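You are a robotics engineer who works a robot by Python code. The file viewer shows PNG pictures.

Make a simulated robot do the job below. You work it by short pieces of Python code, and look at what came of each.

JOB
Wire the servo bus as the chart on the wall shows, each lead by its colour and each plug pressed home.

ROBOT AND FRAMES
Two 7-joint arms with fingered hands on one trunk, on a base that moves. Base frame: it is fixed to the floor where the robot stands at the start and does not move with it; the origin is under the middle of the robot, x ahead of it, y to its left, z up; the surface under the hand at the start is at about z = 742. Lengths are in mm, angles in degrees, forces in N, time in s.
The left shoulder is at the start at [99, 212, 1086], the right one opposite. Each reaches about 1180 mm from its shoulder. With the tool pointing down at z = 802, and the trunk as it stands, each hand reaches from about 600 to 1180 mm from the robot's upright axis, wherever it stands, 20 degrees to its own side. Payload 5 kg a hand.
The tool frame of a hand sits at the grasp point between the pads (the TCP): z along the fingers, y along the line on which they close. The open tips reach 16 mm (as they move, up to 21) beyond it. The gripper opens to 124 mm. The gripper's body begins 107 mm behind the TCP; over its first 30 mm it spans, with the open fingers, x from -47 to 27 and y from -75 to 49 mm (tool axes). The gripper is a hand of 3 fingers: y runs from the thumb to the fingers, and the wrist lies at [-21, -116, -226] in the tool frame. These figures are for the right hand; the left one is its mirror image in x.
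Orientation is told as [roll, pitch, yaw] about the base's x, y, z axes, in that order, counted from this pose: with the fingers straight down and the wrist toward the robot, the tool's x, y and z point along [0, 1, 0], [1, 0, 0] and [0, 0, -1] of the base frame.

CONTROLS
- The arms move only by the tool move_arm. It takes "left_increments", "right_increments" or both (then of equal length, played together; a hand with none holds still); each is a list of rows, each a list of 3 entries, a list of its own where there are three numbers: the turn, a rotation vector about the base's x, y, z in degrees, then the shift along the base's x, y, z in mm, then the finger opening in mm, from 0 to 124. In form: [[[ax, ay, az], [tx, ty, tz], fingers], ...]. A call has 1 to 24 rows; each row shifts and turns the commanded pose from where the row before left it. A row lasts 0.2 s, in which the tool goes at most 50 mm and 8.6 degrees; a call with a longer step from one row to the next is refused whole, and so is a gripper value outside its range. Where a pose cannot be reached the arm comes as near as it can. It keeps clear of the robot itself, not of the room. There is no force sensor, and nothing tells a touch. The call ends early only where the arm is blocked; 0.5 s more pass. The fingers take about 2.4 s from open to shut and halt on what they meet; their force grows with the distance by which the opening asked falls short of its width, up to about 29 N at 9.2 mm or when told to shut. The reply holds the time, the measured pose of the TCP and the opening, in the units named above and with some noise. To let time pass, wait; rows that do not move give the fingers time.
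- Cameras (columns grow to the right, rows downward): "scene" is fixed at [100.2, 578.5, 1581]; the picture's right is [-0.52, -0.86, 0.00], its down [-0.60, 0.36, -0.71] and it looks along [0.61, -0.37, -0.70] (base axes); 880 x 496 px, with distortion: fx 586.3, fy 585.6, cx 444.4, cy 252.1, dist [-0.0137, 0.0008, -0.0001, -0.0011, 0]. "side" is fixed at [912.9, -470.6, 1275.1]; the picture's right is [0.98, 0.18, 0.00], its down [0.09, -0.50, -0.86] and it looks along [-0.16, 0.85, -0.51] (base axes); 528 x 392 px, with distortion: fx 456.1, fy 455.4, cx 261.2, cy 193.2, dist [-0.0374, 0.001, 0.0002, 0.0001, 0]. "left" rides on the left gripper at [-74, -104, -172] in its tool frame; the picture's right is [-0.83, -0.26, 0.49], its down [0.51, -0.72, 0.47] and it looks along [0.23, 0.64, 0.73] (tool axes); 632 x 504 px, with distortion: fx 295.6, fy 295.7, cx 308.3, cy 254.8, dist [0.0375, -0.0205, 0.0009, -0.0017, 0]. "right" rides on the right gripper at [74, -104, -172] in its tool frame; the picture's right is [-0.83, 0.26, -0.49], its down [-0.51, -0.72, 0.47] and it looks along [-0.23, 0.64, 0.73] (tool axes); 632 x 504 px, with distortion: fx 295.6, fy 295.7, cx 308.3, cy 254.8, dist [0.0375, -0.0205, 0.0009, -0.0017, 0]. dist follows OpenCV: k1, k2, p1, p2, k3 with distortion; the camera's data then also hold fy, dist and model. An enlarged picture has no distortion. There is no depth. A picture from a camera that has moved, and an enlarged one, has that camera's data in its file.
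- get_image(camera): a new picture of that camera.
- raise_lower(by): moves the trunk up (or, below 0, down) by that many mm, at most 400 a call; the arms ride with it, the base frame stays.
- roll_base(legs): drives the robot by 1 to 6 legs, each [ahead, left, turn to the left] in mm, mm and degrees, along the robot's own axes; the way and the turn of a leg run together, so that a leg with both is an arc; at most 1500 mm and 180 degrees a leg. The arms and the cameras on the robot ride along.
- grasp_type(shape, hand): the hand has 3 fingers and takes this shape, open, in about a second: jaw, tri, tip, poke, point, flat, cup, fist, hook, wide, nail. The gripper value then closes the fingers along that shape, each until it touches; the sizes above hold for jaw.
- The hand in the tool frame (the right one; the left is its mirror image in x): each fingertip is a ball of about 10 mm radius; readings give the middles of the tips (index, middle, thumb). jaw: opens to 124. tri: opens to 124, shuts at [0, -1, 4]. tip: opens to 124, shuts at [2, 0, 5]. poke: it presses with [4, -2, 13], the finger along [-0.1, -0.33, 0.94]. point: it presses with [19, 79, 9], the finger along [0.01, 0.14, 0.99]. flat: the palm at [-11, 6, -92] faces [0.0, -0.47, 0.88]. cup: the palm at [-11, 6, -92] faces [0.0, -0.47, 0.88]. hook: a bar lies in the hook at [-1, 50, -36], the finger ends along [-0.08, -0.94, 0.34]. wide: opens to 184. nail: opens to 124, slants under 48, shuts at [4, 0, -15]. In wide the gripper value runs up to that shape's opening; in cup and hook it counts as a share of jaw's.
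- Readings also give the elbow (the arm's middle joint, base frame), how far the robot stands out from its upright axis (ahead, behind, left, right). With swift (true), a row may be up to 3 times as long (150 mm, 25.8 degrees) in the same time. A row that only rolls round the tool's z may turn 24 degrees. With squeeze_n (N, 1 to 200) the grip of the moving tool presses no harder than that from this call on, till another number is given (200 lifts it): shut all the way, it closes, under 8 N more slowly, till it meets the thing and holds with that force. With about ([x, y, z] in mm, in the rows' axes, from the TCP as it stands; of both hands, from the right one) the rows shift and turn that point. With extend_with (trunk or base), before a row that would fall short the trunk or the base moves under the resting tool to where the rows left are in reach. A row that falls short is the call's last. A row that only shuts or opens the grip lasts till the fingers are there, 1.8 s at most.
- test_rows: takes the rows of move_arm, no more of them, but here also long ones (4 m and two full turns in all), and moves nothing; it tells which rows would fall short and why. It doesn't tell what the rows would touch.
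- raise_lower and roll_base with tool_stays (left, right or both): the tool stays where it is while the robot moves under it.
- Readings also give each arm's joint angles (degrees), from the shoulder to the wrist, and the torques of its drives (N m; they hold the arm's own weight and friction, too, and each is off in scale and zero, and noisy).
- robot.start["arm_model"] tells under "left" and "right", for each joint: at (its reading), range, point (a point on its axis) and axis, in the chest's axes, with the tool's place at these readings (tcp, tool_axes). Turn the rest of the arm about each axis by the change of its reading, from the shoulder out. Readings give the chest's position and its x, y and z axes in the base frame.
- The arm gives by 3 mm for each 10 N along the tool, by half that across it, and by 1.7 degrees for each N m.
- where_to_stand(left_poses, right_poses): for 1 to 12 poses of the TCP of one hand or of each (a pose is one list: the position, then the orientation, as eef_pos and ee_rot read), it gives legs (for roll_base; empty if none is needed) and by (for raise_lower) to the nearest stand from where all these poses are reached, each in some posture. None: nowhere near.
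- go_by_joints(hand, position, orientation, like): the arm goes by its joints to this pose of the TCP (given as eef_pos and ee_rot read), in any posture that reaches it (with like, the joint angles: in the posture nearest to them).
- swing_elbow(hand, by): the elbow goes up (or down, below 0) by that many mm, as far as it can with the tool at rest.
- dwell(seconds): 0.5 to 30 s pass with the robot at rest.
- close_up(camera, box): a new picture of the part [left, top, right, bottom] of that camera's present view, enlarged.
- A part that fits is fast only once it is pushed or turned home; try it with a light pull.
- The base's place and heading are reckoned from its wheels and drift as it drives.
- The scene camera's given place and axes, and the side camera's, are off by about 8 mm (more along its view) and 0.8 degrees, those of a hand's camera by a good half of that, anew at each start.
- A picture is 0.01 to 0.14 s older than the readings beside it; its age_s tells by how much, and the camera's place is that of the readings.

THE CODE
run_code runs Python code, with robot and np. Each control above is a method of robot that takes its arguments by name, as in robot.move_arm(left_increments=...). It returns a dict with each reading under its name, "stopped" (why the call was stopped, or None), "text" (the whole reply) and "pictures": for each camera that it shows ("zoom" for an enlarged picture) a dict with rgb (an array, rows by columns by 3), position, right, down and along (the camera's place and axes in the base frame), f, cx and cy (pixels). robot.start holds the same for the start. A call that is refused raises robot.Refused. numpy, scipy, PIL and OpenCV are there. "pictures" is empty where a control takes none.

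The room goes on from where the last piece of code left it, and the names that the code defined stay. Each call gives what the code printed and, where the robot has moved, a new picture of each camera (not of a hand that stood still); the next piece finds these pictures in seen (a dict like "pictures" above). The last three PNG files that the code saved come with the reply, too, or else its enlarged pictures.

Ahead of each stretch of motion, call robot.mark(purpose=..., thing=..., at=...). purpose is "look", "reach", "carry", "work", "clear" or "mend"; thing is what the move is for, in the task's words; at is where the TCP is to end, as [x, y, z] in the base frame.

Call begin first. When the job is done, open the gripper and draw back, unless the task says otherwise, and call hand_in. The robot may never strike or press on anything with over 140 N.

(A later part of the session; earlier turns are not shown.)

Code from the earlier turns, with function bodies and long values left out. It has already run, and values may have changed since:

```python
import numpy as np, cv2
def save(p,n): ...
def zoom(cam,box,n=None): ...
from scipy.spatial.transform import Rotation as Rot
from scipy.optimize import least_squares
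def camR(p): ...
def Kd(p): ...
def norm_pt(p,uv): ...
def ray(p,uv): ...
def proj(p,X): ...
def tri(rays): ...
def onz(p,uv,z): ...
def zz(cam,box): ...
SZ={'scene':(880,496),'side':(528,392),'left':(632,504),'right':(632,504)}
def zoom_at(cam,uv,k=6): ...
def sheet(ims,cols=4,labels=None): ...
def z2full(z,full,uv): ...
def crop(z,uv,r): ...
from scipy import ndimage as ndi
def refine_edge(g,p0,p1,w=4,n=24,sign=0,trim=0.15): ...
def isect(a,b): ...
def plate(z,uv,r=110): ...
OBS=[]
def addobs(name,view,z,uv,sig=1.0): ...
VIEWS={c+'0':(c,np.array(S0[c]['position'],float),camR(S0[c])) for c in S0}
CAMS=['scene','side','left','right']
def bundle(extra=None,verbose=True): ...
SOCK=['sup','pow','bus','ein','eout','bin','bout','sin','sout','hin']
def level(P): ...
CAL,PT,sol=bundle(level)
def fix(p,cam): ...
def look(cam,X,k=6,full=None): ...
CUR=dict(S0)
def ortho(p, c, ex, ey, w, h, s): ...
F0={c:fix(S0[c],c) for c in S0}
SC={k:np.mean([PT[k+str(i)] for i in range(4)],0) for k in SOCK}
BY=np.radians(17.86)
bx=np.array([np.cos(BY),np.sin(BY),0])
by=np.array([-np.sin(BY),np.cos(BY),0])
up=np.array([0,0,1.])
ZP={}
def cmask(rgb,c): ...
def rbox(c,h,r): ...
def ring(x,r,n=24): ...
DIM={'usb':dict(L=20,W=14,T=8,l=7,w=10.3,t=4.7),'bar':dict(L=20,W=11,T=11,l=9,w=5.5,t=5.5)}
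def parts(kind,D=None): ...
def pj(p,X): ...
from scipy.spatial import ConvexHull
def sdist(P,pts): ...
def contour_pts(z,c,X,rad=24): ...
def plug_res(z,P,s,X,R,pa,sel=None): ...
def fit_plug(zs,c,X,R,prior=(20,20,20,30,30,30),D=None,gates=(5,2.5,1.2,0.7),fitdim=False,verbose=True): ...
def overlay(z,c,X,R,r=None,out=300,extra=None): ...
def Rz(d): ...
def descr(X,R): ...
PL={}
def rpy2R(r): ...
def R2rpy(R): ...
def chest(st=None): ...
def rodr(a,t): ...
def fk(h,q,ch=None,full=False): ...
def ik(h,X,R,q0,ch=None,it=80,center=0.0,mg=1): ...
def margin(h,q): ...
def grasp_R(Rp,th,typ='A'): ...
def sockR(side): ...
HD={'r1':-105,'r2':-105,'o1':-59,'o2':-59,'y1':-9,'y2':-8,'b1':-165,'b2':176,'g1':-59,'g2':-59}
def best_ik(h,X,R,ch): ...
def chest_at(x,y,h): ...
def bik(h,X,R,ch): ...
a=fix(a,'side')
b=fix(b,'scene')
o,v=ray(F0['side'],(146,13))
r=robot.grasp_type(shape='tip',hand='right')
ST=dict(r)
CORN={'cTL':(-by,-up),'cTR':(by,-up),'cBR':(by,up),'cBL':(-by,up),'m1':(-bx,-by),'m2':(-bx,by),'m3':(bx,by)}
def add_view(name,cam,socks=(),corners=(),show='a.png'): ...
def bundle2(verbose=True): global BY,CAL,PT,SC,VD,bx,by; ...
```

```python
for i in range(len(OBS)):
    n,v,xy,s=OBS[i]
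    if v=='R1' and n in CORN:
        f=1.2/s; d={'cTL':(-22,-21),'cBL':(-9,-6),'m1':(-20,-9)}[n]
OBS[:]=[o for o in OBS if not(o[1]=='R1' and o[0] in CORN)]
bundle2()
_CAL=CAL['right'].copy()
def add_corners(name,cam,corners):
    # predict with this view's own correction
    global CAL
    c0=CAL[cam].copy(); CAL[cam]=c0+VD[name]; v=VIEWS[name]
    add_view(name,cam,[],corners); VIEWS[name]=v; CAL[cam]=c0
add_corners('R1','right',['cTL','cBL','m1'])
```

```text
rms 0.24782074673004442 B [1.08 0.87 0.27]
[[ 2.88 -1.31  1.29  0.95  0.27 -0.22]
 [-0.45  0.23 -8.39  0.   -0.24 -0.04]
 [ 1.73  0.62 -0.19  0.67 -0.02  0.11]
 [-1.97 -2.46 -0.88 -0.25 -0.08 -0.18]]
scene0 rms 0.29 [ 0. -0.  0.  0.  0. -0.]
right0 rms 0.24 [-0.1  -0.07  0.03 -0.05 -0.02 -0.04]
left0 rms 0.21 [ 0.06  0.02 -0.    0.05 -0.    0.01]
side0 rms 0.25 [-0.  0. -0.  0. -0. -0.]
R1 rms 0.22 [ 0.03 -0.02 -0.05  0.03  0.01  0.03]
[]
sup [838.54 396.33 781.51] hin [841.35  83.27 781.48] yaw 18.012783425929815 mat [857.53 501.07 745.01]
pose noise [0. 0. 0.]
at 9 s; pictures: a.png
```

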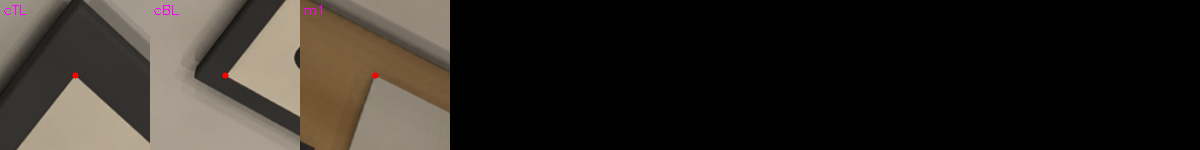

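```python
bundle2()
from scipy.interpolate import CubicSpline,PchipInterpolator
from scipy.spatial.transform import Slerp
DIM['usb']=dict(L=20,W=13.5,T=8,l=6.5,w=9.5,t=4.3); DIM['bar']=dict(L=19.6,W=11.4,T=11.4,l=8.6,w=5.5,t=5.5)
def contour_pts(z,c,X,rad=24):
    m=cmask(z['rgb'],c); uv=pj(z,X[None])[0]; s=z['f']/np.linalg.norm(X-z['position'])
    cs=cv2.findContours(m.astype(np.uint8),cv2.RETR_EXTERNAL,cv2.CHAIN_APPROX_NONE)[0]
    if not cs: return np.zeros((0,2)),s
    P=np.vstack([k.reshape(-1,2) for k in cs]).astype(float); H,W=m.shape
    P=P[(np.linalg.norm(P-uv,axis=1)<rad*s)&(P[:,0]>4)&(P[:,1]>4)&(P[:,0]<W-5)&(P[:,1]<H-5)]
    if len(P)==0: return P,s
    g=ndi.gaussian_filter(m.astype(float),2); gy,gx=np.gradient(g); I=P.astype(int)
    N=-np.c_[gx[I[:,1],I[:,0]],gy[I[:,1],I[:,0]]]; N/=np.linalg.norm(N,axis=1)[:,None]+1e-9
    w=max(3,0.7*s); ss=np.linspace(-w,w+1,25); Qp=P[:,None]+ss[None,:,None]*N[:,None]
    rgb=z['rgb'].astype(float); ch=rgb-rgb.mean(2,keepdims=True); col=np.median(ch[m],0); col/=np.linalg.norm(col)
    V=ndi.map_coordinates(ch@col,[Qp[...,1],Qp[...,0]],order=1,mode='nearest')
    G=np.maximum(-np.gradient(ndi.gaussian_filter1d(V,1,axis=1),axis=1),0); G=np.maximum(G-.4*G.max(1,keepdims=True),0)
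    t=(G*ss).sum(1)/(G.sum(1)+1e-9)
    return P+(t-0.5)[:,None]*N,s
def measure(k,X,R,cams,show='a.png',**kw):
    zs=[look(c,X) for c in cams]
    X,R=fit_plug(zs,k[0],X,R,**kw); print(k,descr(X,R))
    if show: save(sheet([overlay(z,k[0],X,R,out=400) for z in zs],3,cams),show)
    return X,R,zs
for k,n in(('r1','a.png'),('r2','b.png')):
    X,R,_=measure(k,PL[k][0]+[0,4,0],PL[k][1],['scene','side','right'],n,fitdim=True); PL[k]=(X,R)
CMD={'X':np.array([562.8,390.,1000.8]),'R':rpy2R([0,0,10.3]),'g':124.}
def plan(wps,v=42,w=7.5,minrows=1,ease=True):
    # wps: (X,R,grip); a smooth path from the commanded pose
    Xs=[CMD['X']]+[np.array(p[0],float) for p in wps]; Rs=[CMD['R']]+[p[1] for p in wps]; gs=[CMD['g']]+[p[2] for p in wps]
    T=[0]
    for i in range(1,len(Xs)):
        T.append(T[-1]+max(np.linalg.norm(Xs[i]-Xs[i-1])/v,np.degrees(Rot.from_matrix(Rs[i]@Rs[i-1].T).magnitude())/w,0.3))
    T=np.array(T); fx=PchipInterpolator(T,np.array(Xs)) if len(T)>2 else (lambda t: Xs[0]+np.outer(t/T[-1],Xs[1]-Xs[0])); fr=Slerp(T,Rot.from_matrix(Rs))
    n=max(minrows,int(np.ceil(T[-1]))+(2 if ease and T[-1]>1.5 else 0))
    while True:
        wt=np.ones(n)
        if ease and n>=4: wt[0]=.45;wt[1]=.85;wt[-1]=.35;wt[-2]=.7
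        t=np.clip(np.r_[0,np.cumsum(wt)]/wt.sum()*T[-1],0,T[-1])
        X=fx(t);R=fr(t); dX=np.diff(X,axis=0); dR=np.degrees((R[1:]*R[:-1].inv()).as_rotvec())
        if np.linalg.norm(dX,axis=1).max()<=49 and np.linalg.norm(dR,axis=1).max()<=8.5: break
        n+=1
    g=np.interp(t[1:],T,gs)
    return [[dR[i].tolist(),dX[i].tolist(),float(np.clip(g[i],0,124))] for i in range(n)]
def tool(st=None):
    st=st or ST; return np.array(st['right_eef_pos'],float),rpy2R(st['right_ee_rot'])
def report():
    X,R=tool(); print('t',ST['t'],'tcp',X,'rpy',ST['right_ee_rot'],'err',X-CMD['X'],np.degrees(Rot.from_matrix(R@CMD['R'].T).as_rotvec()),'w',ST['right_gripper_width'],'tips',ST['right_fingertips'])
    print('   q',ST['right_joint angles'],'tau',ST['right_joint torques'],'elbow',ST['right_elbow'],'chest',ST['chest position'],'stopped',ST['stopped'])
def run(rows,**kw):
    global ST
    for i in range(0,len(rows),24):
        part=rows[i:i+24]; r=robot.move_arm(right_increments=part,**kw); ST=dict(r); CUR.update(r['pictures'])
        for a,t,g in part: CMD['X']=CMD['X']+t; CMD['R']=Rot.from_rotvec(np.radians(a)).as_matrix()@CMD['R']; CMD['g']=g
        if r['stopped']: print(r['text']); break
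    report(); return r
def test(rows): print(len(rows),'rows:',robot.test_rows(right_increments=rows)['text'])
def flat(R):
    a=R[:,0]; return Rz(np.degrees(np.arctan2(a[1],a[0])))
MAT=745.0
Rp=flat(PL['r1'][1]); Rg=grasp_R(Rp,42); PIN=np.array([1.,0,4.5])
B=PL['r1'][0]-4*Rp[:,0]; B[2]=MAT+10; Xg=B-Rg@PIN
print(Xg,R2rpy(Rg))
rows=plan([(Xg+[0,0,30]-25*Rg[:,2],Rg,26)]); test(rows)
test(plan([(Xg+[0,0,30]-25*Rg[:,2],Rg,26),(Xg,Rg,26)]))
```

```text
rms 0.261604501227578 B [0.32 1.57 0.24]
[[ 2.92 -1.6   0.9   0.93  0.27 -0.22]
 [-0.44  0.37 -8.71  0.   -0.24 -0.05]
 [ 1.63  0.66 -0.25  0.66 -0.02  0.11]
 [-2.01 -2.34 -0.73 -0.25 -0.1  -0.18]]
scene0 rms 0.29 [ 0. -0.  0.  0.  0. -0.]
right0 rms 0.25 [-0.02 -0.15 -0.1  -0.05  0.   -0.05]
left0 rms 0.19 [ 0.06  0.02 -0.    0.05 -0.    0.01]
side0 rms 0.27 [-0.  0. -0.  0. -0. -0.]
R1 rms 0.33 [-0.05  0.07  0.09  0.03 -0.01  0.03]
[]
sup [838.02 396.7  781.35] hin [840.71  83.52 781.32] yaw 17.98672204065228 mat [857.1  501.51 744.87]
  n [146, 104, 179] rms [0.22, 0.14, 0.22] [19.38 11.07 11.4 ]
r1 [552.93 174.03 750.64] head -104.5 pitch 0.3 roll 0.0
  n [151, 106, 161] rms [0.18, 0.17, 0.25] [19.67 10.99 11.4 ]
r2 [517.67 192.92 750.57] head -105.6 pitch 0.3 roll 0.0
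[554.5  180.1  759.01] [-42.     0.   -14.51]
9 rows: every row is in reach
right fingertips at the last pose, as now bent (base frame): [[627.0, 177.0, 805.0], [562.0, 225.0, 859.0], [489.0, 213.0, 806.0]]
10 rows: every row is in reach
right fingertips at the last pose, as now bent (base frame): [[623.0, 161.0, 757.0], [558.0, 209.0, 811.0], [485.0, 197.0, 758.0]]
at 15 s; pictures: scene, side, a.png, b.png
```

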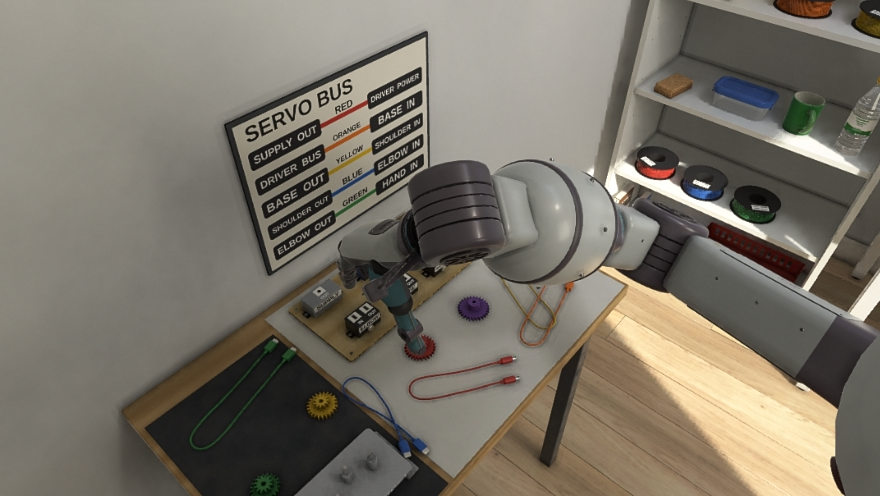

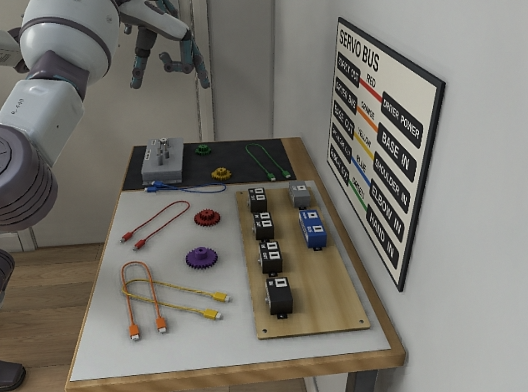

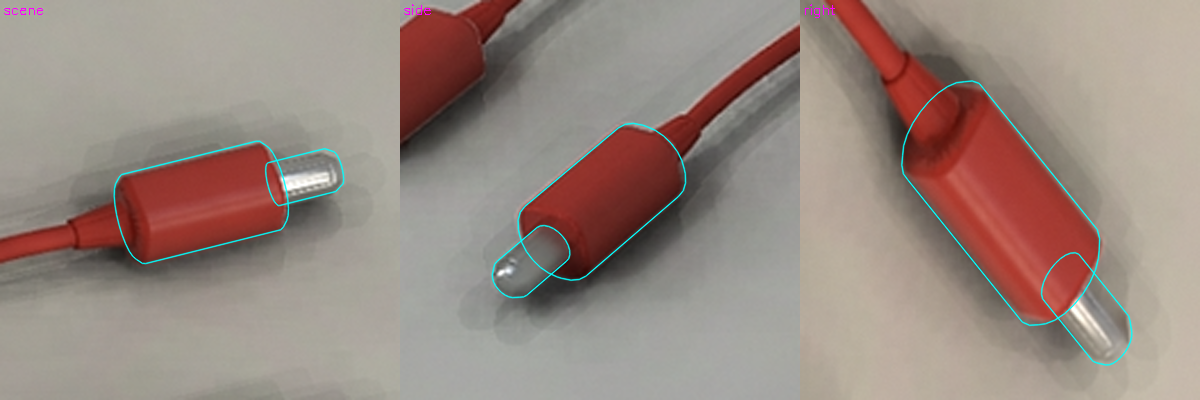

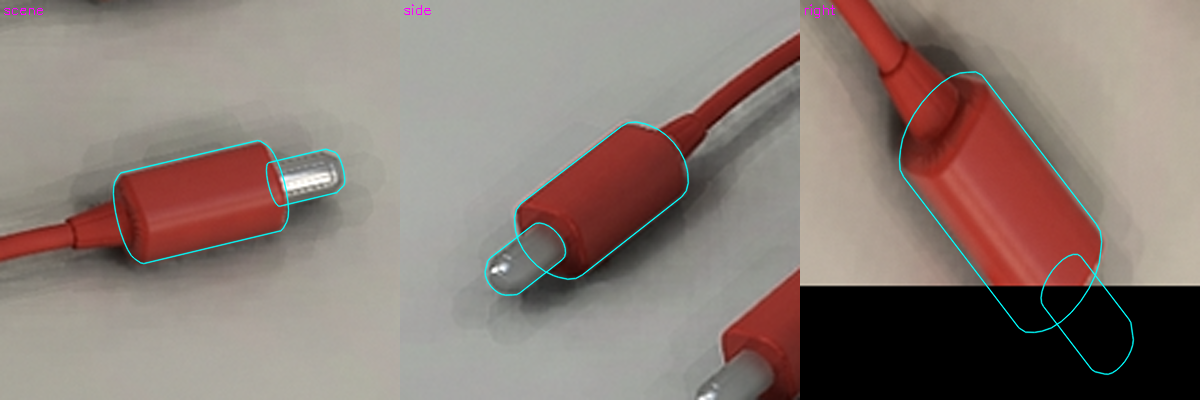

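```python
DIM['bar'].update(W=11.1,T=11.1)
H=Xg+[0,0,22]-10*Rg[:,2]
robot.mark(purpose='reach',thing='red lead, first plug',at=Xg.tolist())
r=run(plan([(H+[0,25,60],Rg,40),(H,Rg,24)],minrows=12))
```

```text
t 17.7 tcp [554.9 187.4 788.6] rpy [-42.0, 0.0, -14.4] err [-1.27  0.82  0.16] [ 0.   -0.    0.11] w 23.8 tips [[2.0, 18.1, 3.8], [-12.8, -4.7, -57.7], [1.3, -20.1, 3.3]]
   q [144.2, 17.4, -125.4, 109.7, 74.0, -105.2, 98.7] tau [29.26, 2.65, 17.1, -1.21, -1.16, -0.74, 0.37] elbow [470.9, -25.6, 1206.3] chest [-42.8, 210.4, 1095.5] stopped None
at 18 s; pictures: scene, right, side
```

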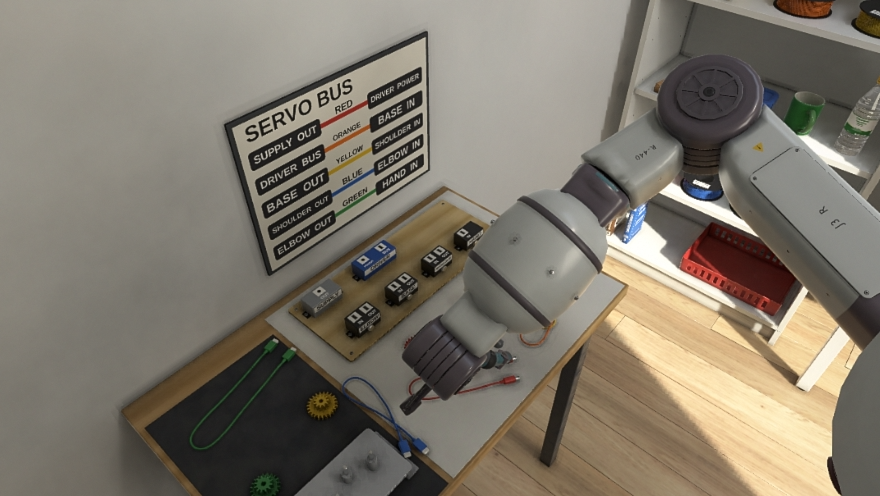

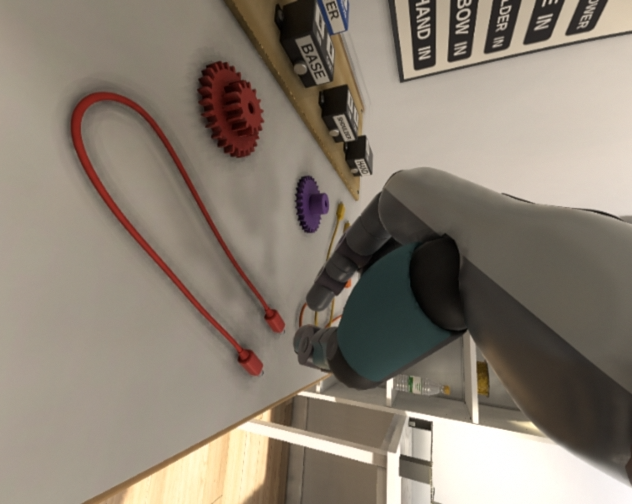

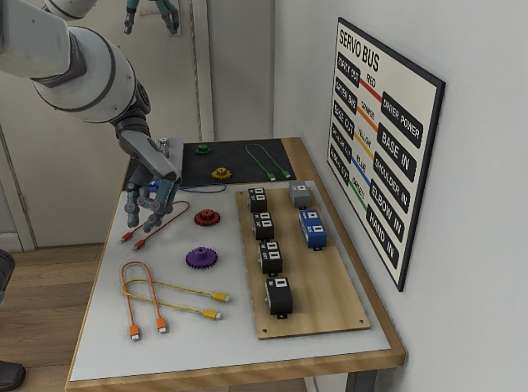

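```python
def tips_world(st=None):
    st=st or ST; X,R=tool(st); return X+np.array(st['right_fingertips'])@R.T
def draw_ball(im,z,C,r,col=(0,255,255)):
    v=C-z['position']; D=np.linalg.norm(v); v/=D; e1=np.cross(v,up); e1/=np.linalg.norm(e1); e2=np.cross(v,e1)
    a=np.linspace(0,2*np.pi,40); P=pj(z,C+r*(np.outer(np.cos(a),e1)+np.outer(np.sin(a),e2)))
    for p in P: cv2.circle(im,tuple(np.round(p*16).astype(int).tolist()),12,col,-1,cv2.LINE_AA,4)
def draw_plug(im,z,c,X,R):
    for q in parts('bar' if c=='r' else 'usb')[:2]:
        P=pj(z,X+q@R.T); P=P[ConvexHull(P).vertices]; cv2.polylines(im,[np.round(P*16).astype(np.int32)],True,(0,255,255),1,cv2.LINE_AA,4)
T=tips_world(); print(T)
for cam,n in(('side','a.png'),('scene','b.png'),('right','c.png')):
    z=look(cam,(T[0]+T[2])/2-[0,0,10],6 if cam!='right' else 4); im=z['rgb'].copy()
    draw_ball(im,z,T[0],9);draw_ball(im,z,T[2],10.5); draw_plug(im,z,'r',*PL['r1'])
    save(cv2.resize(im,None,fx=1.6,fy=1.6,interpolation=cv2.INTER_CUBIC),n)
for i in range(4):
    r=robot.get_image(camera='right'); print([k for k in r.keys()][:8],r.get('right_eef_pos'),r.get('t'),r['pictures']['right']['position'])
```

```text
[[572.17 181.88 784.44]
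 [557.58 216.75 840.04]
 [535.12 191.2  785.28]]
['stopped', 'text', 'taken', 'pictures'] None None [497.7 377.  868.8]
['stopped', 'text', 'taken', 'pictures'] None None [497.7 377.  868.8]
['stopped', 'text', 'taken', 'pictures'] None None [497.7 377.  868.8]
['stopped', 'text', 'taken', 'pictures'] None None [497.7 377.  868.8]
at 18 s; pictures: a.png, b.png, c.png
```

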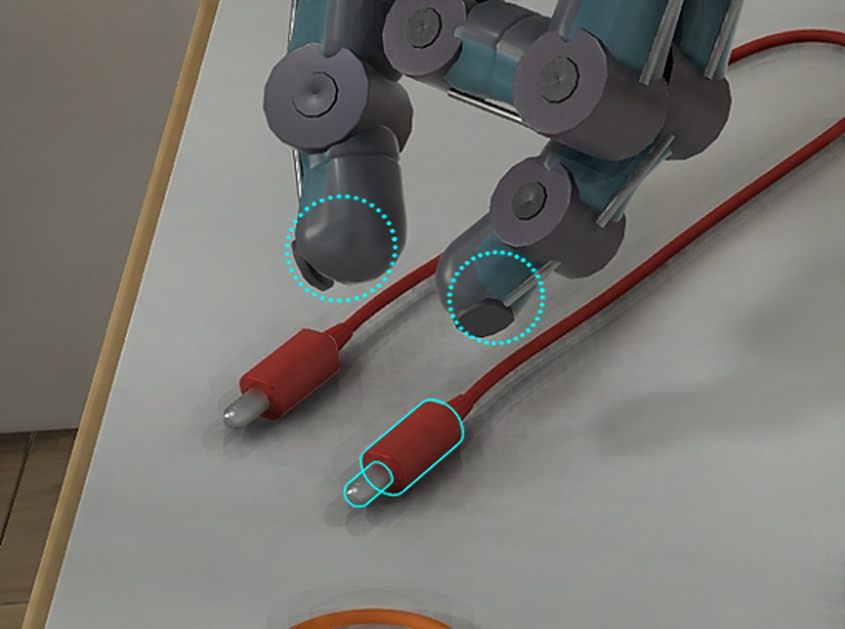

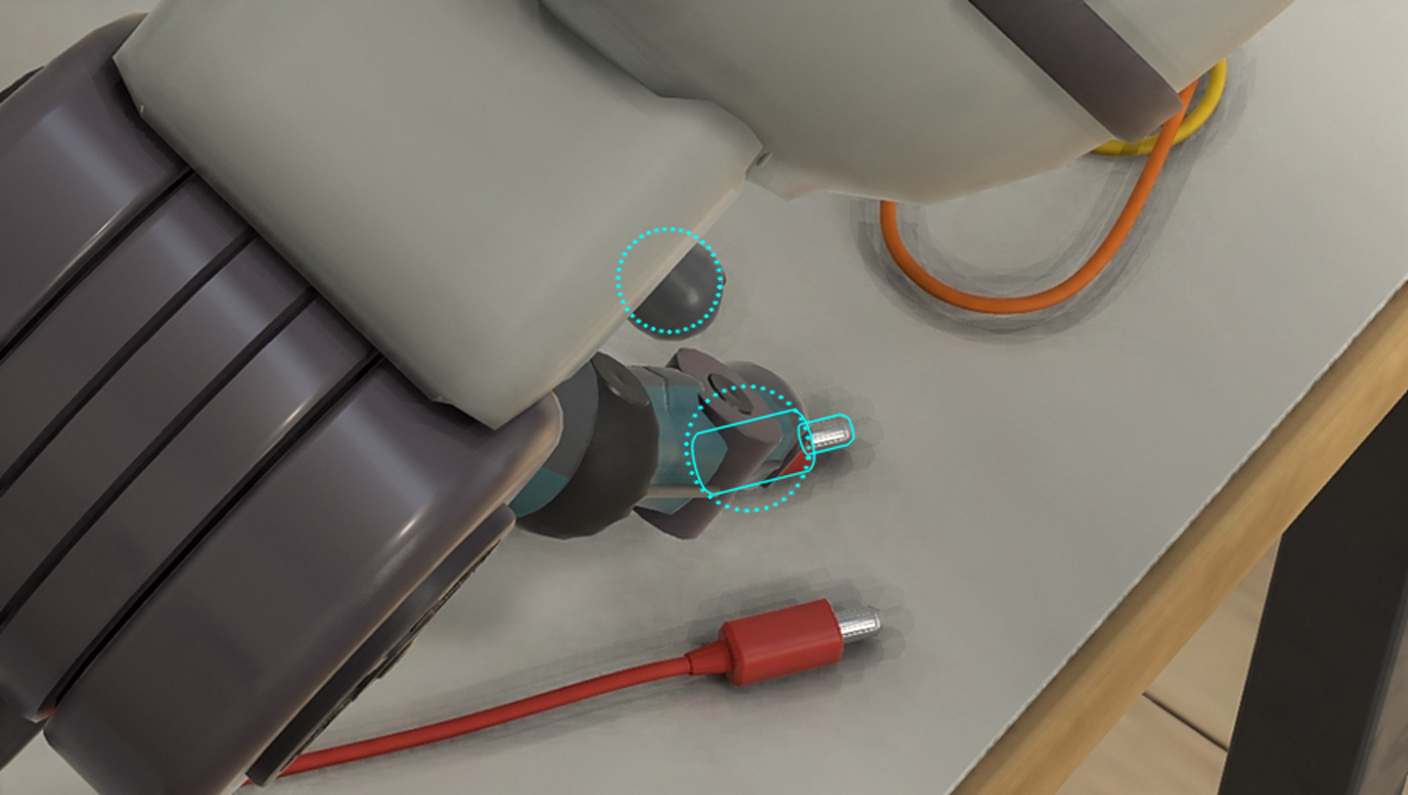

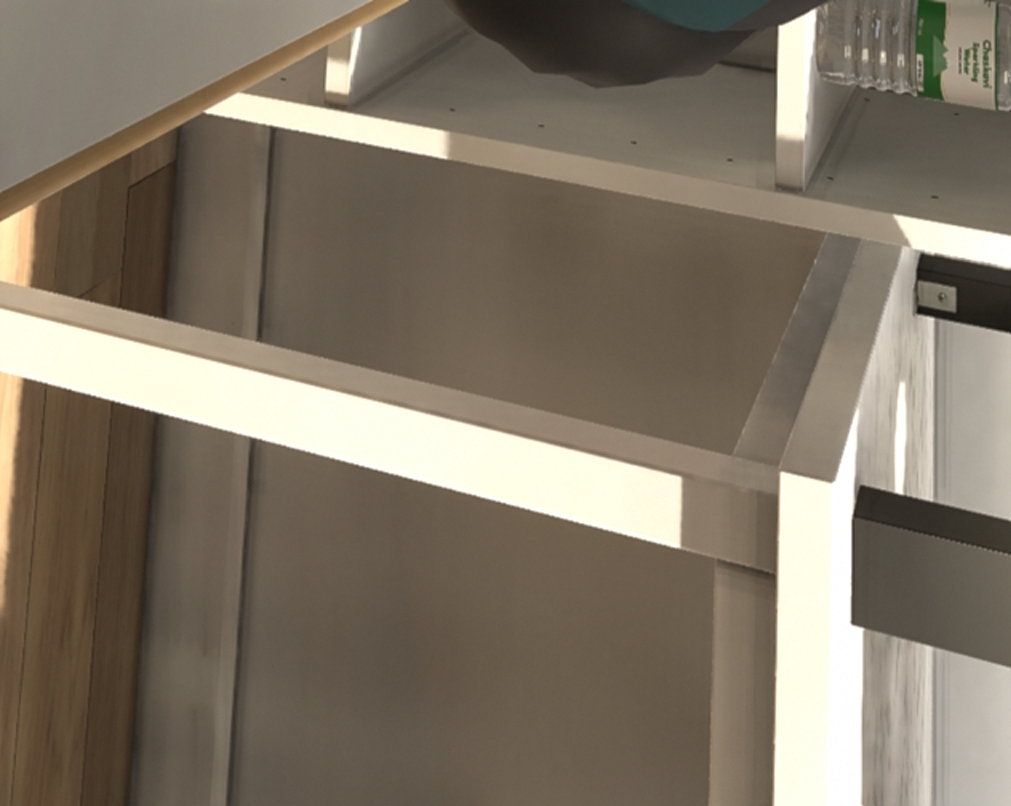

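```python
_last={}
def fresh(cam):
    if _last.get(cam)!=ST['t']: CUR[cam]=robot.get_image(camera=cam)['pictures'][cam]; _last[cam]=ST['t']
    return CUR[cam]
def look(cam,X,k=6):
    uv=proj(fix(fresh(cam),cam),X)[0]
    raw=zoom_at(cam,uv,k); z=fix(raw,cam); z['raw']=raw; return z
def plug_obs(name,view,z,c,X,R,sig=0.15):
    Xf,Rf=fit_plug([z],c,X,R,prior=(2,2,2,.05,.05,.05),verbose=False)
    s=z['f']/np.linalg.norm(X-z['position']); addobs(name,view,z,pj(z,Xf[None])[0],max(.6,sig*s)); PT.setdefault(name,X.copy())
    return overlay(z,c,Xf,Rf,out=250)
fresh('right')
add_view('R2','right',['bin','bout'],['cBR'],show='b.png')
ims=[]
for k in('r1','r2'):
    for cam in('scene','side'): ims.append(plug_obs('P'+k,cam+'0',fix(ZP[(k,cam)],cam) if 0 else look(cam,PL[k][0]),'r',*PL[k])) if (k,cam)!=('r1','scene') else None
    ims.append(plug_obs('P'+k,'R2',look('right',PL[k][0]),'r',*PL[k]))
z=ZP[('r1','scene')]; z=dict(z); zf=fix(fresh('scene'),'scene')
for kk in('position','right','down','along'): z[kk]=zf[kk]
ims.append(plug_obs('Pr1','scene0',z,'r',*PL['r1']))
save(sheet(ims,3),'a.png')
bundle2()
z=look('right',(T[0]+T[2])/2-[0,0,15],4); im=z['rgb'].copy()
draw_ball(im,z,T[0],9);draw_ball(im,z,T[2],10.5); draw_plug(im,z,'r',PT['Pr1'],PL['r1'][1]); save(cv2.resize(im,None,fx=1.6,fy=1.6,interpolation=cv2.INTER_CUBIC),'c.png')
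print(PT['Pr1'],PT['Pr2'])
```

```text
pose noise [0. 0. 0.]
rms 0.27186306224814943 B [1.81 0.77 0.29]
[[ 4.39 -2.02  1.04  0.96  0.24 -0.19]
 [-1.17  0.56 -9.83  0.01 -0.2  -0.09]
 [ 2.54 -0.01 -0.95  0.7  -0.05  0.12]
 [-1.08 -1.36 -0.65 -0.18 -0.02 -0.18]]
scene0 rms 0.28 [ 0. -0.  0.  0.  0. -0.]
right0 rms 0.27 [ 0.06 -0.31 -0.27 -0.05 -0.06 -0.01]
left0 rms 0.20 [ 0.09 -0.   -0.01  0.06 -0.    0.01]
side0 rms 0.30 [-0.  0. -0.  0. -0. -0.]
R1 rms 0.32 [ 0.15 -0.13  0.5   0.08 -0.03  0.01]
R2 rms 0.26 [-0.25  0.39 -0.24 -0.04  0.08 -0.02]
[]
sup [839.29 395.5  782.01] hin [842.2   82.37 781.89] yaw 18.032239316242624 mat [858.36 500.33 745.54]
[554.37 172.72 750.81] [519.1  191.66 750.81]
at 18 s; pictures: b.png, a.png, c.png
```

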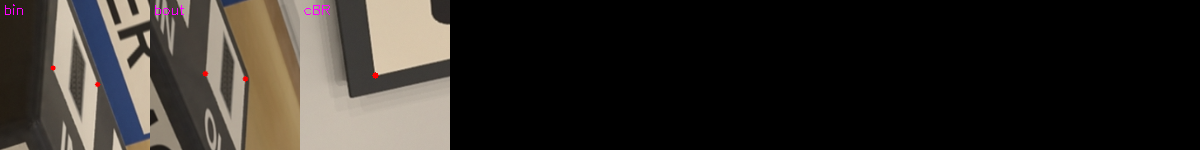

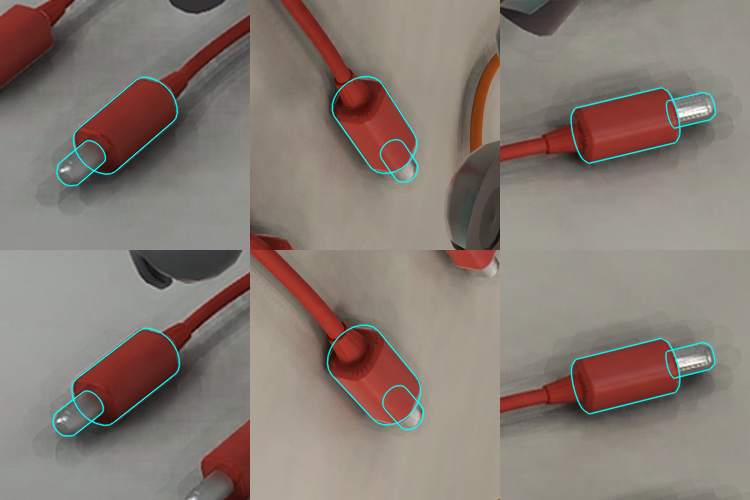

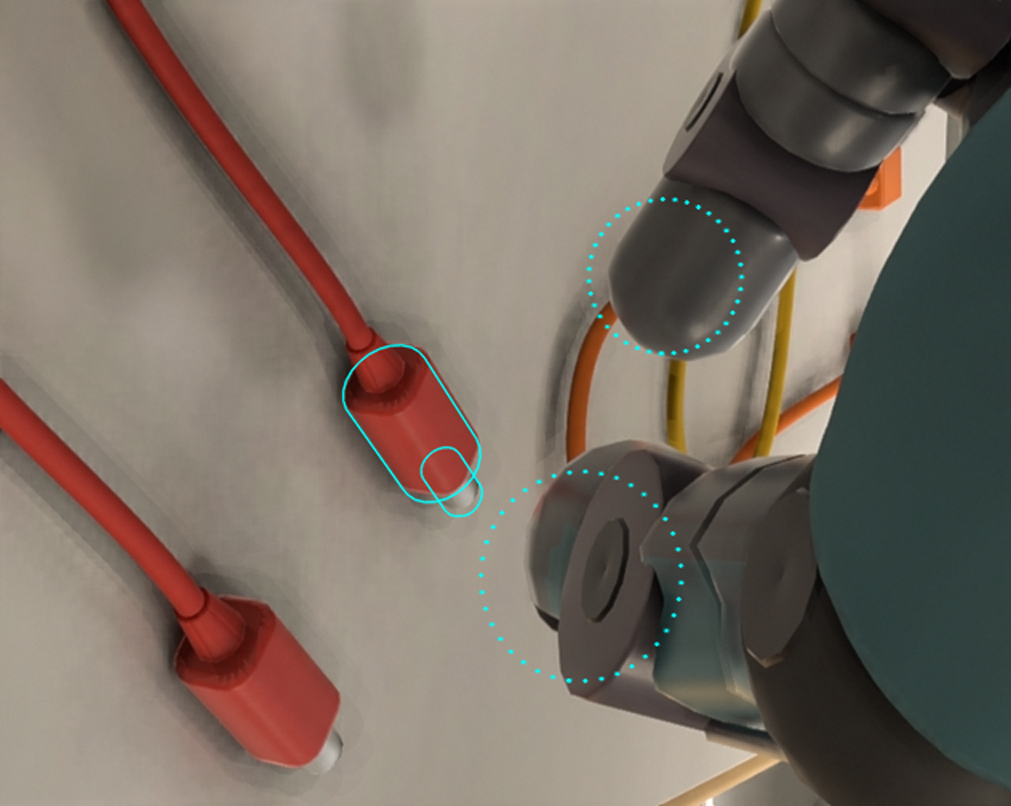

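```python
_level=level
ZPRI=[742.8,0.6]
def level(P): return np.r_[_level(P),(np.mean([P[k][2] for k in('m1','m2','m3')])-ZPRI[0])/ZPRI[1]]
bundle2(); print(PT['Pr1'],PT['Pr2'])
ims=[]
for cam in('side','scene','right'):
    z=look(cam,(T[0]+T[2])/2-[0,0,10],6 if cam!='right' else 4); im=z['rgb'].copy()
    draw_ball(im,z,T[0],9);draw_ball(im,z,T[2],10.5); draw_plug(im,z,'r',PT['Pr1'],PL['r1'][1])
    ims.append(cv2.resize(crop({'rgb':im},pj(z,((T[0]+T[2])/2)[None])[0],130 if cam!='right' else 220),(460,460),interpolation=cv2.INTER_CUBIC))
save(sheet(ims,3),'a.png')
```

```text
rms 0.2783031450787946 B [ 2.06 -0.26  0.28]
[[ 3.63 -0.32 -0.73  0.93  0.25 -0.21]
 [-0.9   1.77 -9.92  0.01 -0.23 -0.08]
 [ 1.83  2.16 -0.34  0.67 -0.05  0.12]
 [-2.73 -0.82 -0.36 -0.19 -0.02 -0.19]]
scene0 rms 0.28 [ 0. -0. -0.  0.  0. -0.]
right0 rms 0.28 [ 0.15 -0.31 -0.23 -0.05 -0.05 -0.01]
left0 rms 0.20 [ 0.06  0.07 -0.01  0.05 -0.    0.01]
side0 rms 0.30 [-0.  0. -0.  0. -0. -0.]
R1 rms 0.34 [ 0.31 -0.07  0.53  0.06 -0.01  0.02]
R2 rms 0.28 [-0.55  0.35 -0.3  -0.03  0.06 -0.02]
[]
sup [839.46 395.85 779.65] hin [842.36  81.93 779.56] yaw 18.03083260750814 mat [858.58 500.95 743.05]
[553.78 172.49 748.52] [518.43 191.48 748.55]
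at 18 s; pictures: a.png
```

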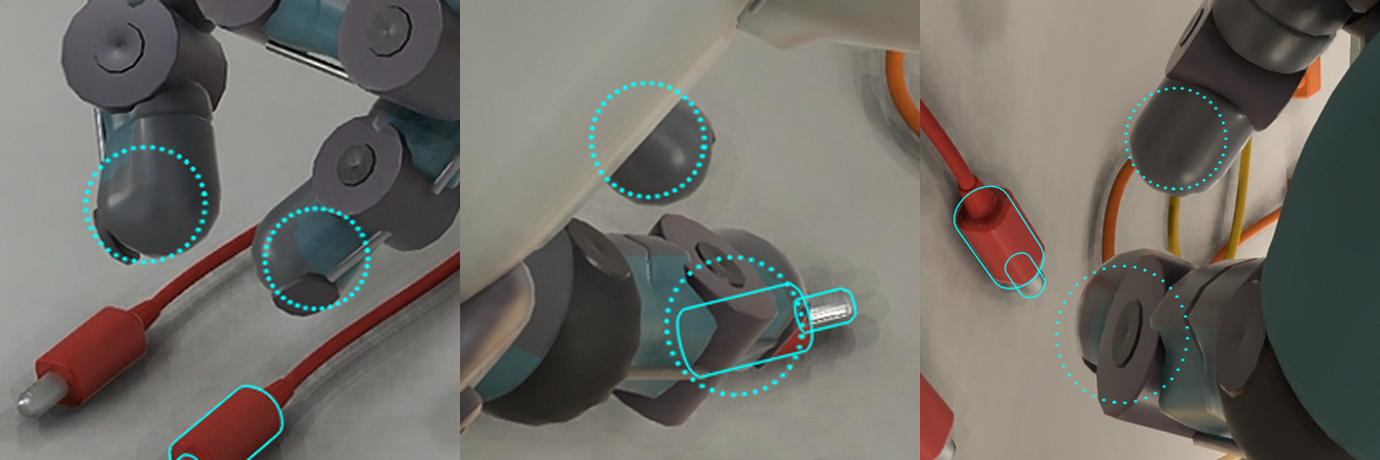

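```python
MAT=743.0; PIN=np.array([1.7,-1,3.8])
PL['r1']=(PT['Pr1'],PL['r1'][1]);PL['r2']=(PT['Pr2'],PL['r2'][1])
B=PL['r1'][0]-4*Rp[:,0]; B[2]=MAT+9; Xg=B-Rg@PIN
robot.mark(purpose='reach',thing='red lead, first plug',at=Xg.tolist())
rows=plan([(Xg+[0,0,10],Rg,23),(Xg,Rg,22)],v=12)
r=run(rows+[[[0,0,0],[0,0,0],0]],squeeze_n=20)
def view_grip(c,Xp=None,Rp_=None,cams=('side','scene','right'),balls=False,name='a.png',r=32):
    T=tips_world(); M=(T[0]+T[2])/2; ims=[]
    for cam in cams:
        z=look(cam,M,6 if cam!='right' else 5); im=z['rgb'].copy()
        if balls: draw_ball(im,z,T[0],9);draw_ball(im,z,T[2],10.5)
        if Xp is not None: draw_plug(im,z,c,Xp,Rp_)
        s=z['f']/np.linalg.norm(M-z['position'])
        ims.append(cv2.resize(crop({'rgb':im},pj(z,M[None])[0],int(r*s)),(500,500),interpolation=cv2.INTER_CUBIC))
    save(sheet(ims,3,cams),name)
view_grip('r',*PL['r1'])
```

```text
t 20.2 tcp [557.7 178.2 759.2] rpy [-42.1, -0.5, -14.4] err [1.63 0.85 3.24] [-0.22 -0.46  0.11] w 0.0 tips [[3.5, 10.7, 6.0], [-13.7, -4.1, -59.0], [-1.8, -9.0, 2.9]]
   q [141.7, 17.5, -126.7, 109.0, 71.3, -104.5, 99.8] tau [26.8, 1.22, 14.66, 2.23, 0.32, 0.76, 0.51] elbow [477.9, -30.3, 1186.1] chest [-44.4, 210.5, 1095.8] stopped None
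at 20 s; pictures: scene, right, side, a.png
```

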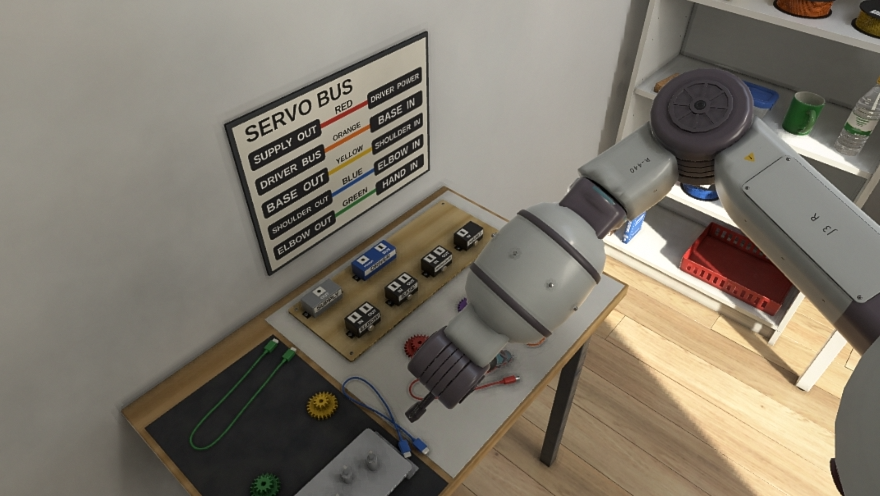

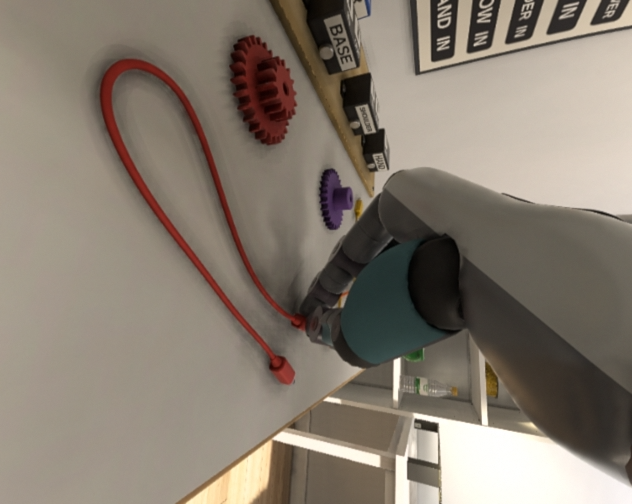

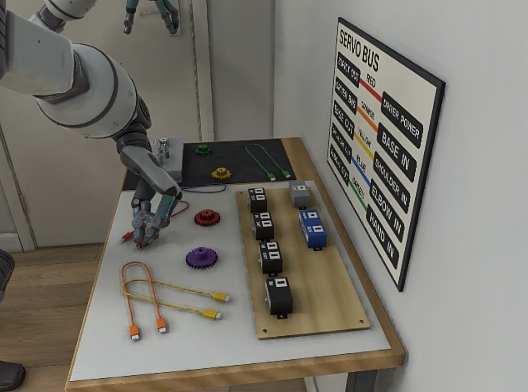

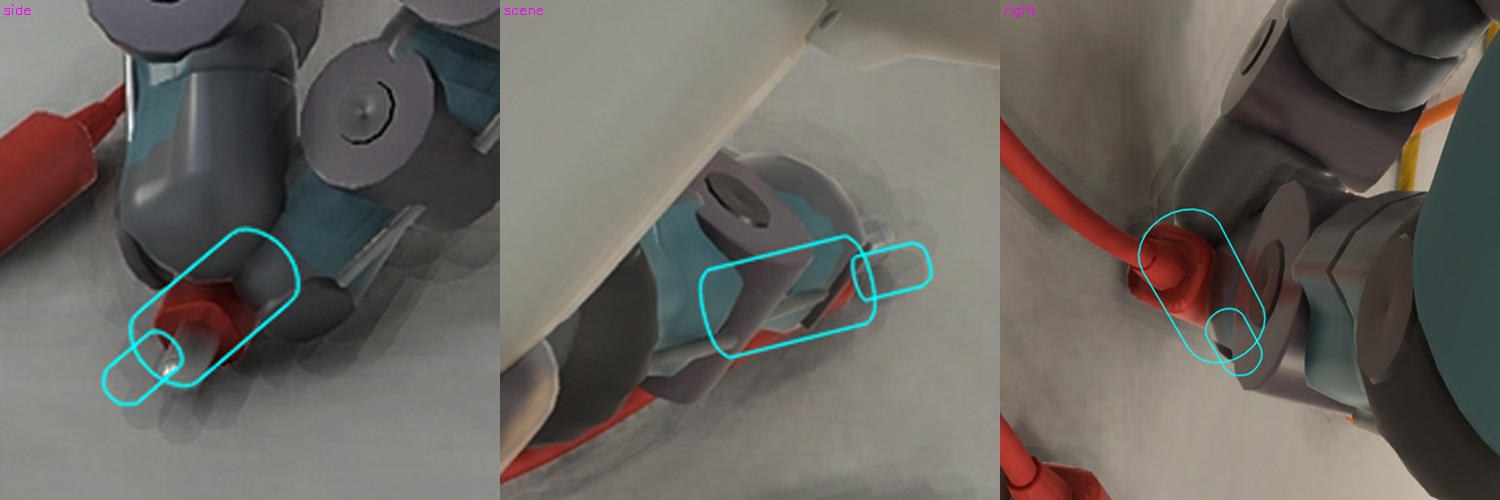

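```python
robot.mark(purpose='mend',thing='red lead, first plug',at=(Xg+[0,0,25]).tolist())
r=run(plan([(Xg+[0,0,8],Rg,8),(Xg+[0,0,25],Rg,30)],v=12))
r=robot.grasp_type(shape='nail',hand='right'); ST=dict(r); report()
r=run([[[0,0,0],[0,0,0],22]])
view_grip('r',balls=True,r=45)
```

```text
t 21.9 tcp [556.8 178.7 781.3] rpy [-41.9, 0.1, -14.4] err [0.73 1.35 0.34] [0.12 0.07 0.11] w 27.1 tips [[2.7, 23.8, 4.6], [-13.2, -4.5, -56.6], [-0.7, -24.9, 3.8]]
   q [142.8, 18.4, -125.7, 109.8, 72.3, -105.0, 98.7] tau [28.56, 1.87, 16.77, -0.88, -0.91, -1.08, 0.22] elbow [470.5, -34.1, 1201.2] chest [-45.9, 211.0, 1101.1] stopped None
t 22.9 tcp [556.8 178.8 781.2] rpy [-41.9, 0.1, -14.4] err [0.73 1.45 0.24] [0.12 0.07 0.11] w 121.2 tips [[0.5, 70.6, 3.3], [-13.2, -4.5, -56.6], [0.9, -70.8, 2.8]]
   q [142.8, 18.4, -125.7, 109.8, 72.3, -105.1, 98.7] tau [30.7, 2.8, 17.03, -0.25, -1.13, -0.99, 0.38] elbow [470.5, -34.1, 1201.2] chest [-45.9, 211.1, 1101.1] stopped None
t 25.8 tcp [556.8 178.8 781.2] rpy [-41.9, 0.1, -14.4] err [0.73 1.45 0.24] [0.12 0.07 0.11] w 22.9 tips [[5.1, 21.3, -14.7], [-12.7, -4.0, -55.1], [2.8, -22.1, -16.4]]
   q [142.8, 18.4, -125.7, 109.8, 72.3, -105.1, 98.7] tau [30.75, 2.54, 16.91, 0.28, -1.0, -1.1, 0.47] elbow [470.5, -34.1, 1201.2] chest [-45.9, 211.1, 1101.1] stopped None
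at 26 s; pictures: scene, right, side, a.png
```

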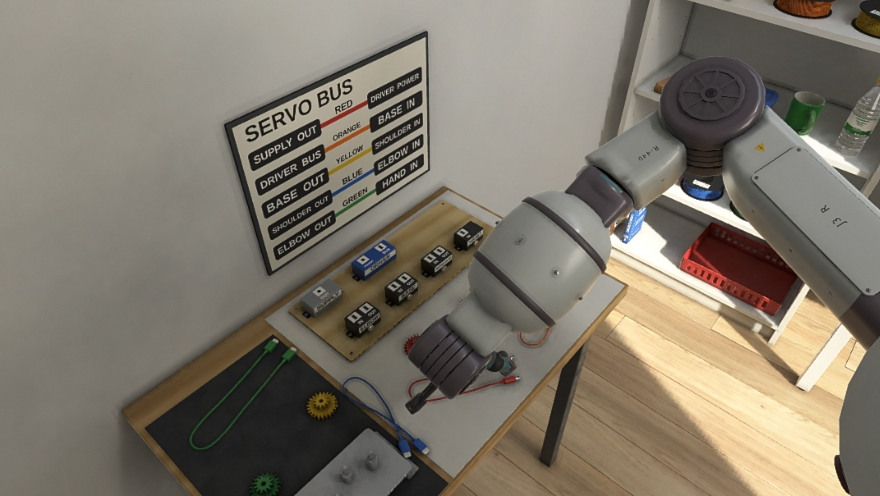

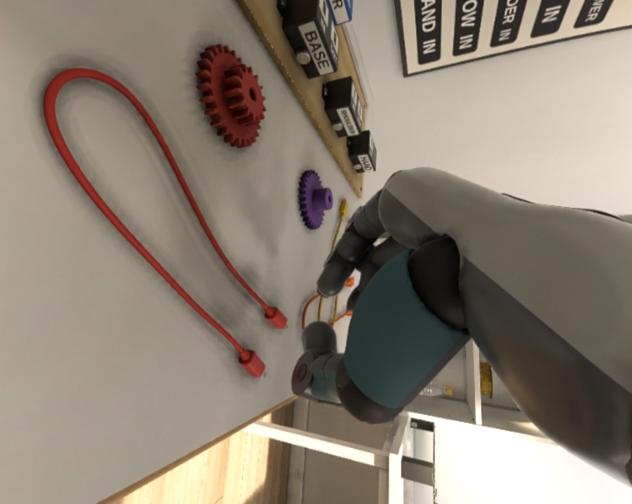

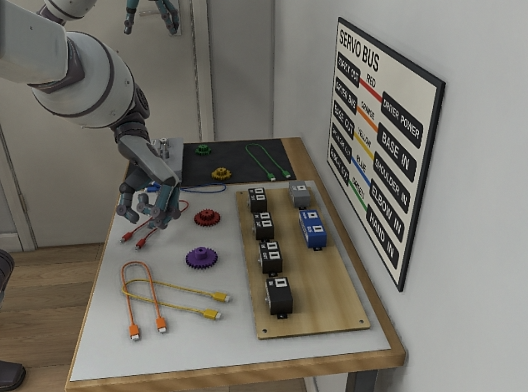

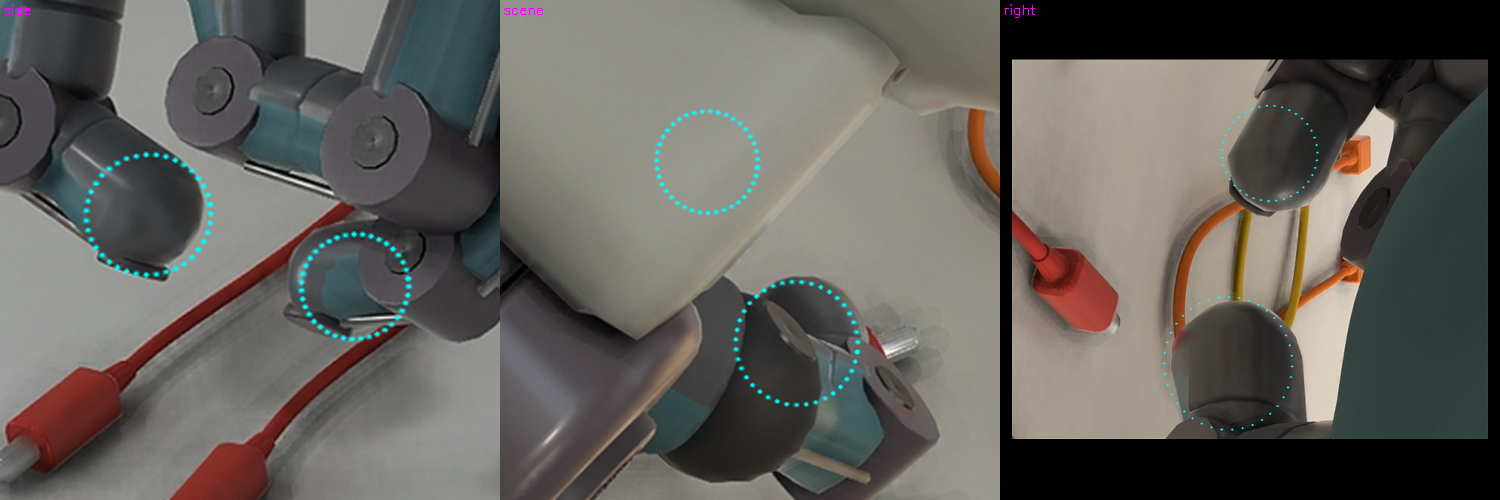

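```python
T=tips_world(); M=(T[0]+T[2])/2
zs=look('side',M,6); zr=look('right',M,6); zc=look('scene',M,6)
def big(z,M,r,out=900):
    uv=np.round(pj(z,M[None])[0]); k=out/(2*r)
    im=cv2.resize(crop(z,uv,r),(out,out),interpolation=cv2.INTER_CUBIC)
    q=dict(z); q['rgb']=im; q['f']=z['f']*k; q['cx']=(z['cx']-uv[0]+r+.5)*k-.5; q['cy']=(z['cy']-uv[1]+r+.5)*k-.5
    return q
bs=big(zs,M,130); br=big(zr,M,240)
g=lambda im:(255*(im/255.)**0.7).astype(np.uint8)
save(g(bs['rgb']),'a.png'); save(g(br['rgb']),'b.png')
X,R=tool()
for z in(bs,br): print('view dir in tool',((M-z['position'])/np.linalg.norm(M-z['position']))@R, pj(z,T), z['f']/np.linalg.norm(M-z['position']))
X1,R1,_=measure('r1',*PL['r1'],['side','right'],'c.png')
```

```text
view dir in tool [ 0.82 -0.57 -0.01] [[646.07 517.85]
 [458.27  -2.56]
 [260.21 383.43]] 10.407861049009481
view dir in tool [-0.36  0.52  0.78] [[ 508.01  160.42]
 [1111.28  398.71]
 [ 383.73  784.61]] 16.61723480230894
  n [100, 229] rms [0.18, 0.19] 
r1 [554.57 175.1  748.5 ] head -95.0 pitch 0.2 roll -0.0
at 26 s; pictures: a.png, b.png, c.png
```

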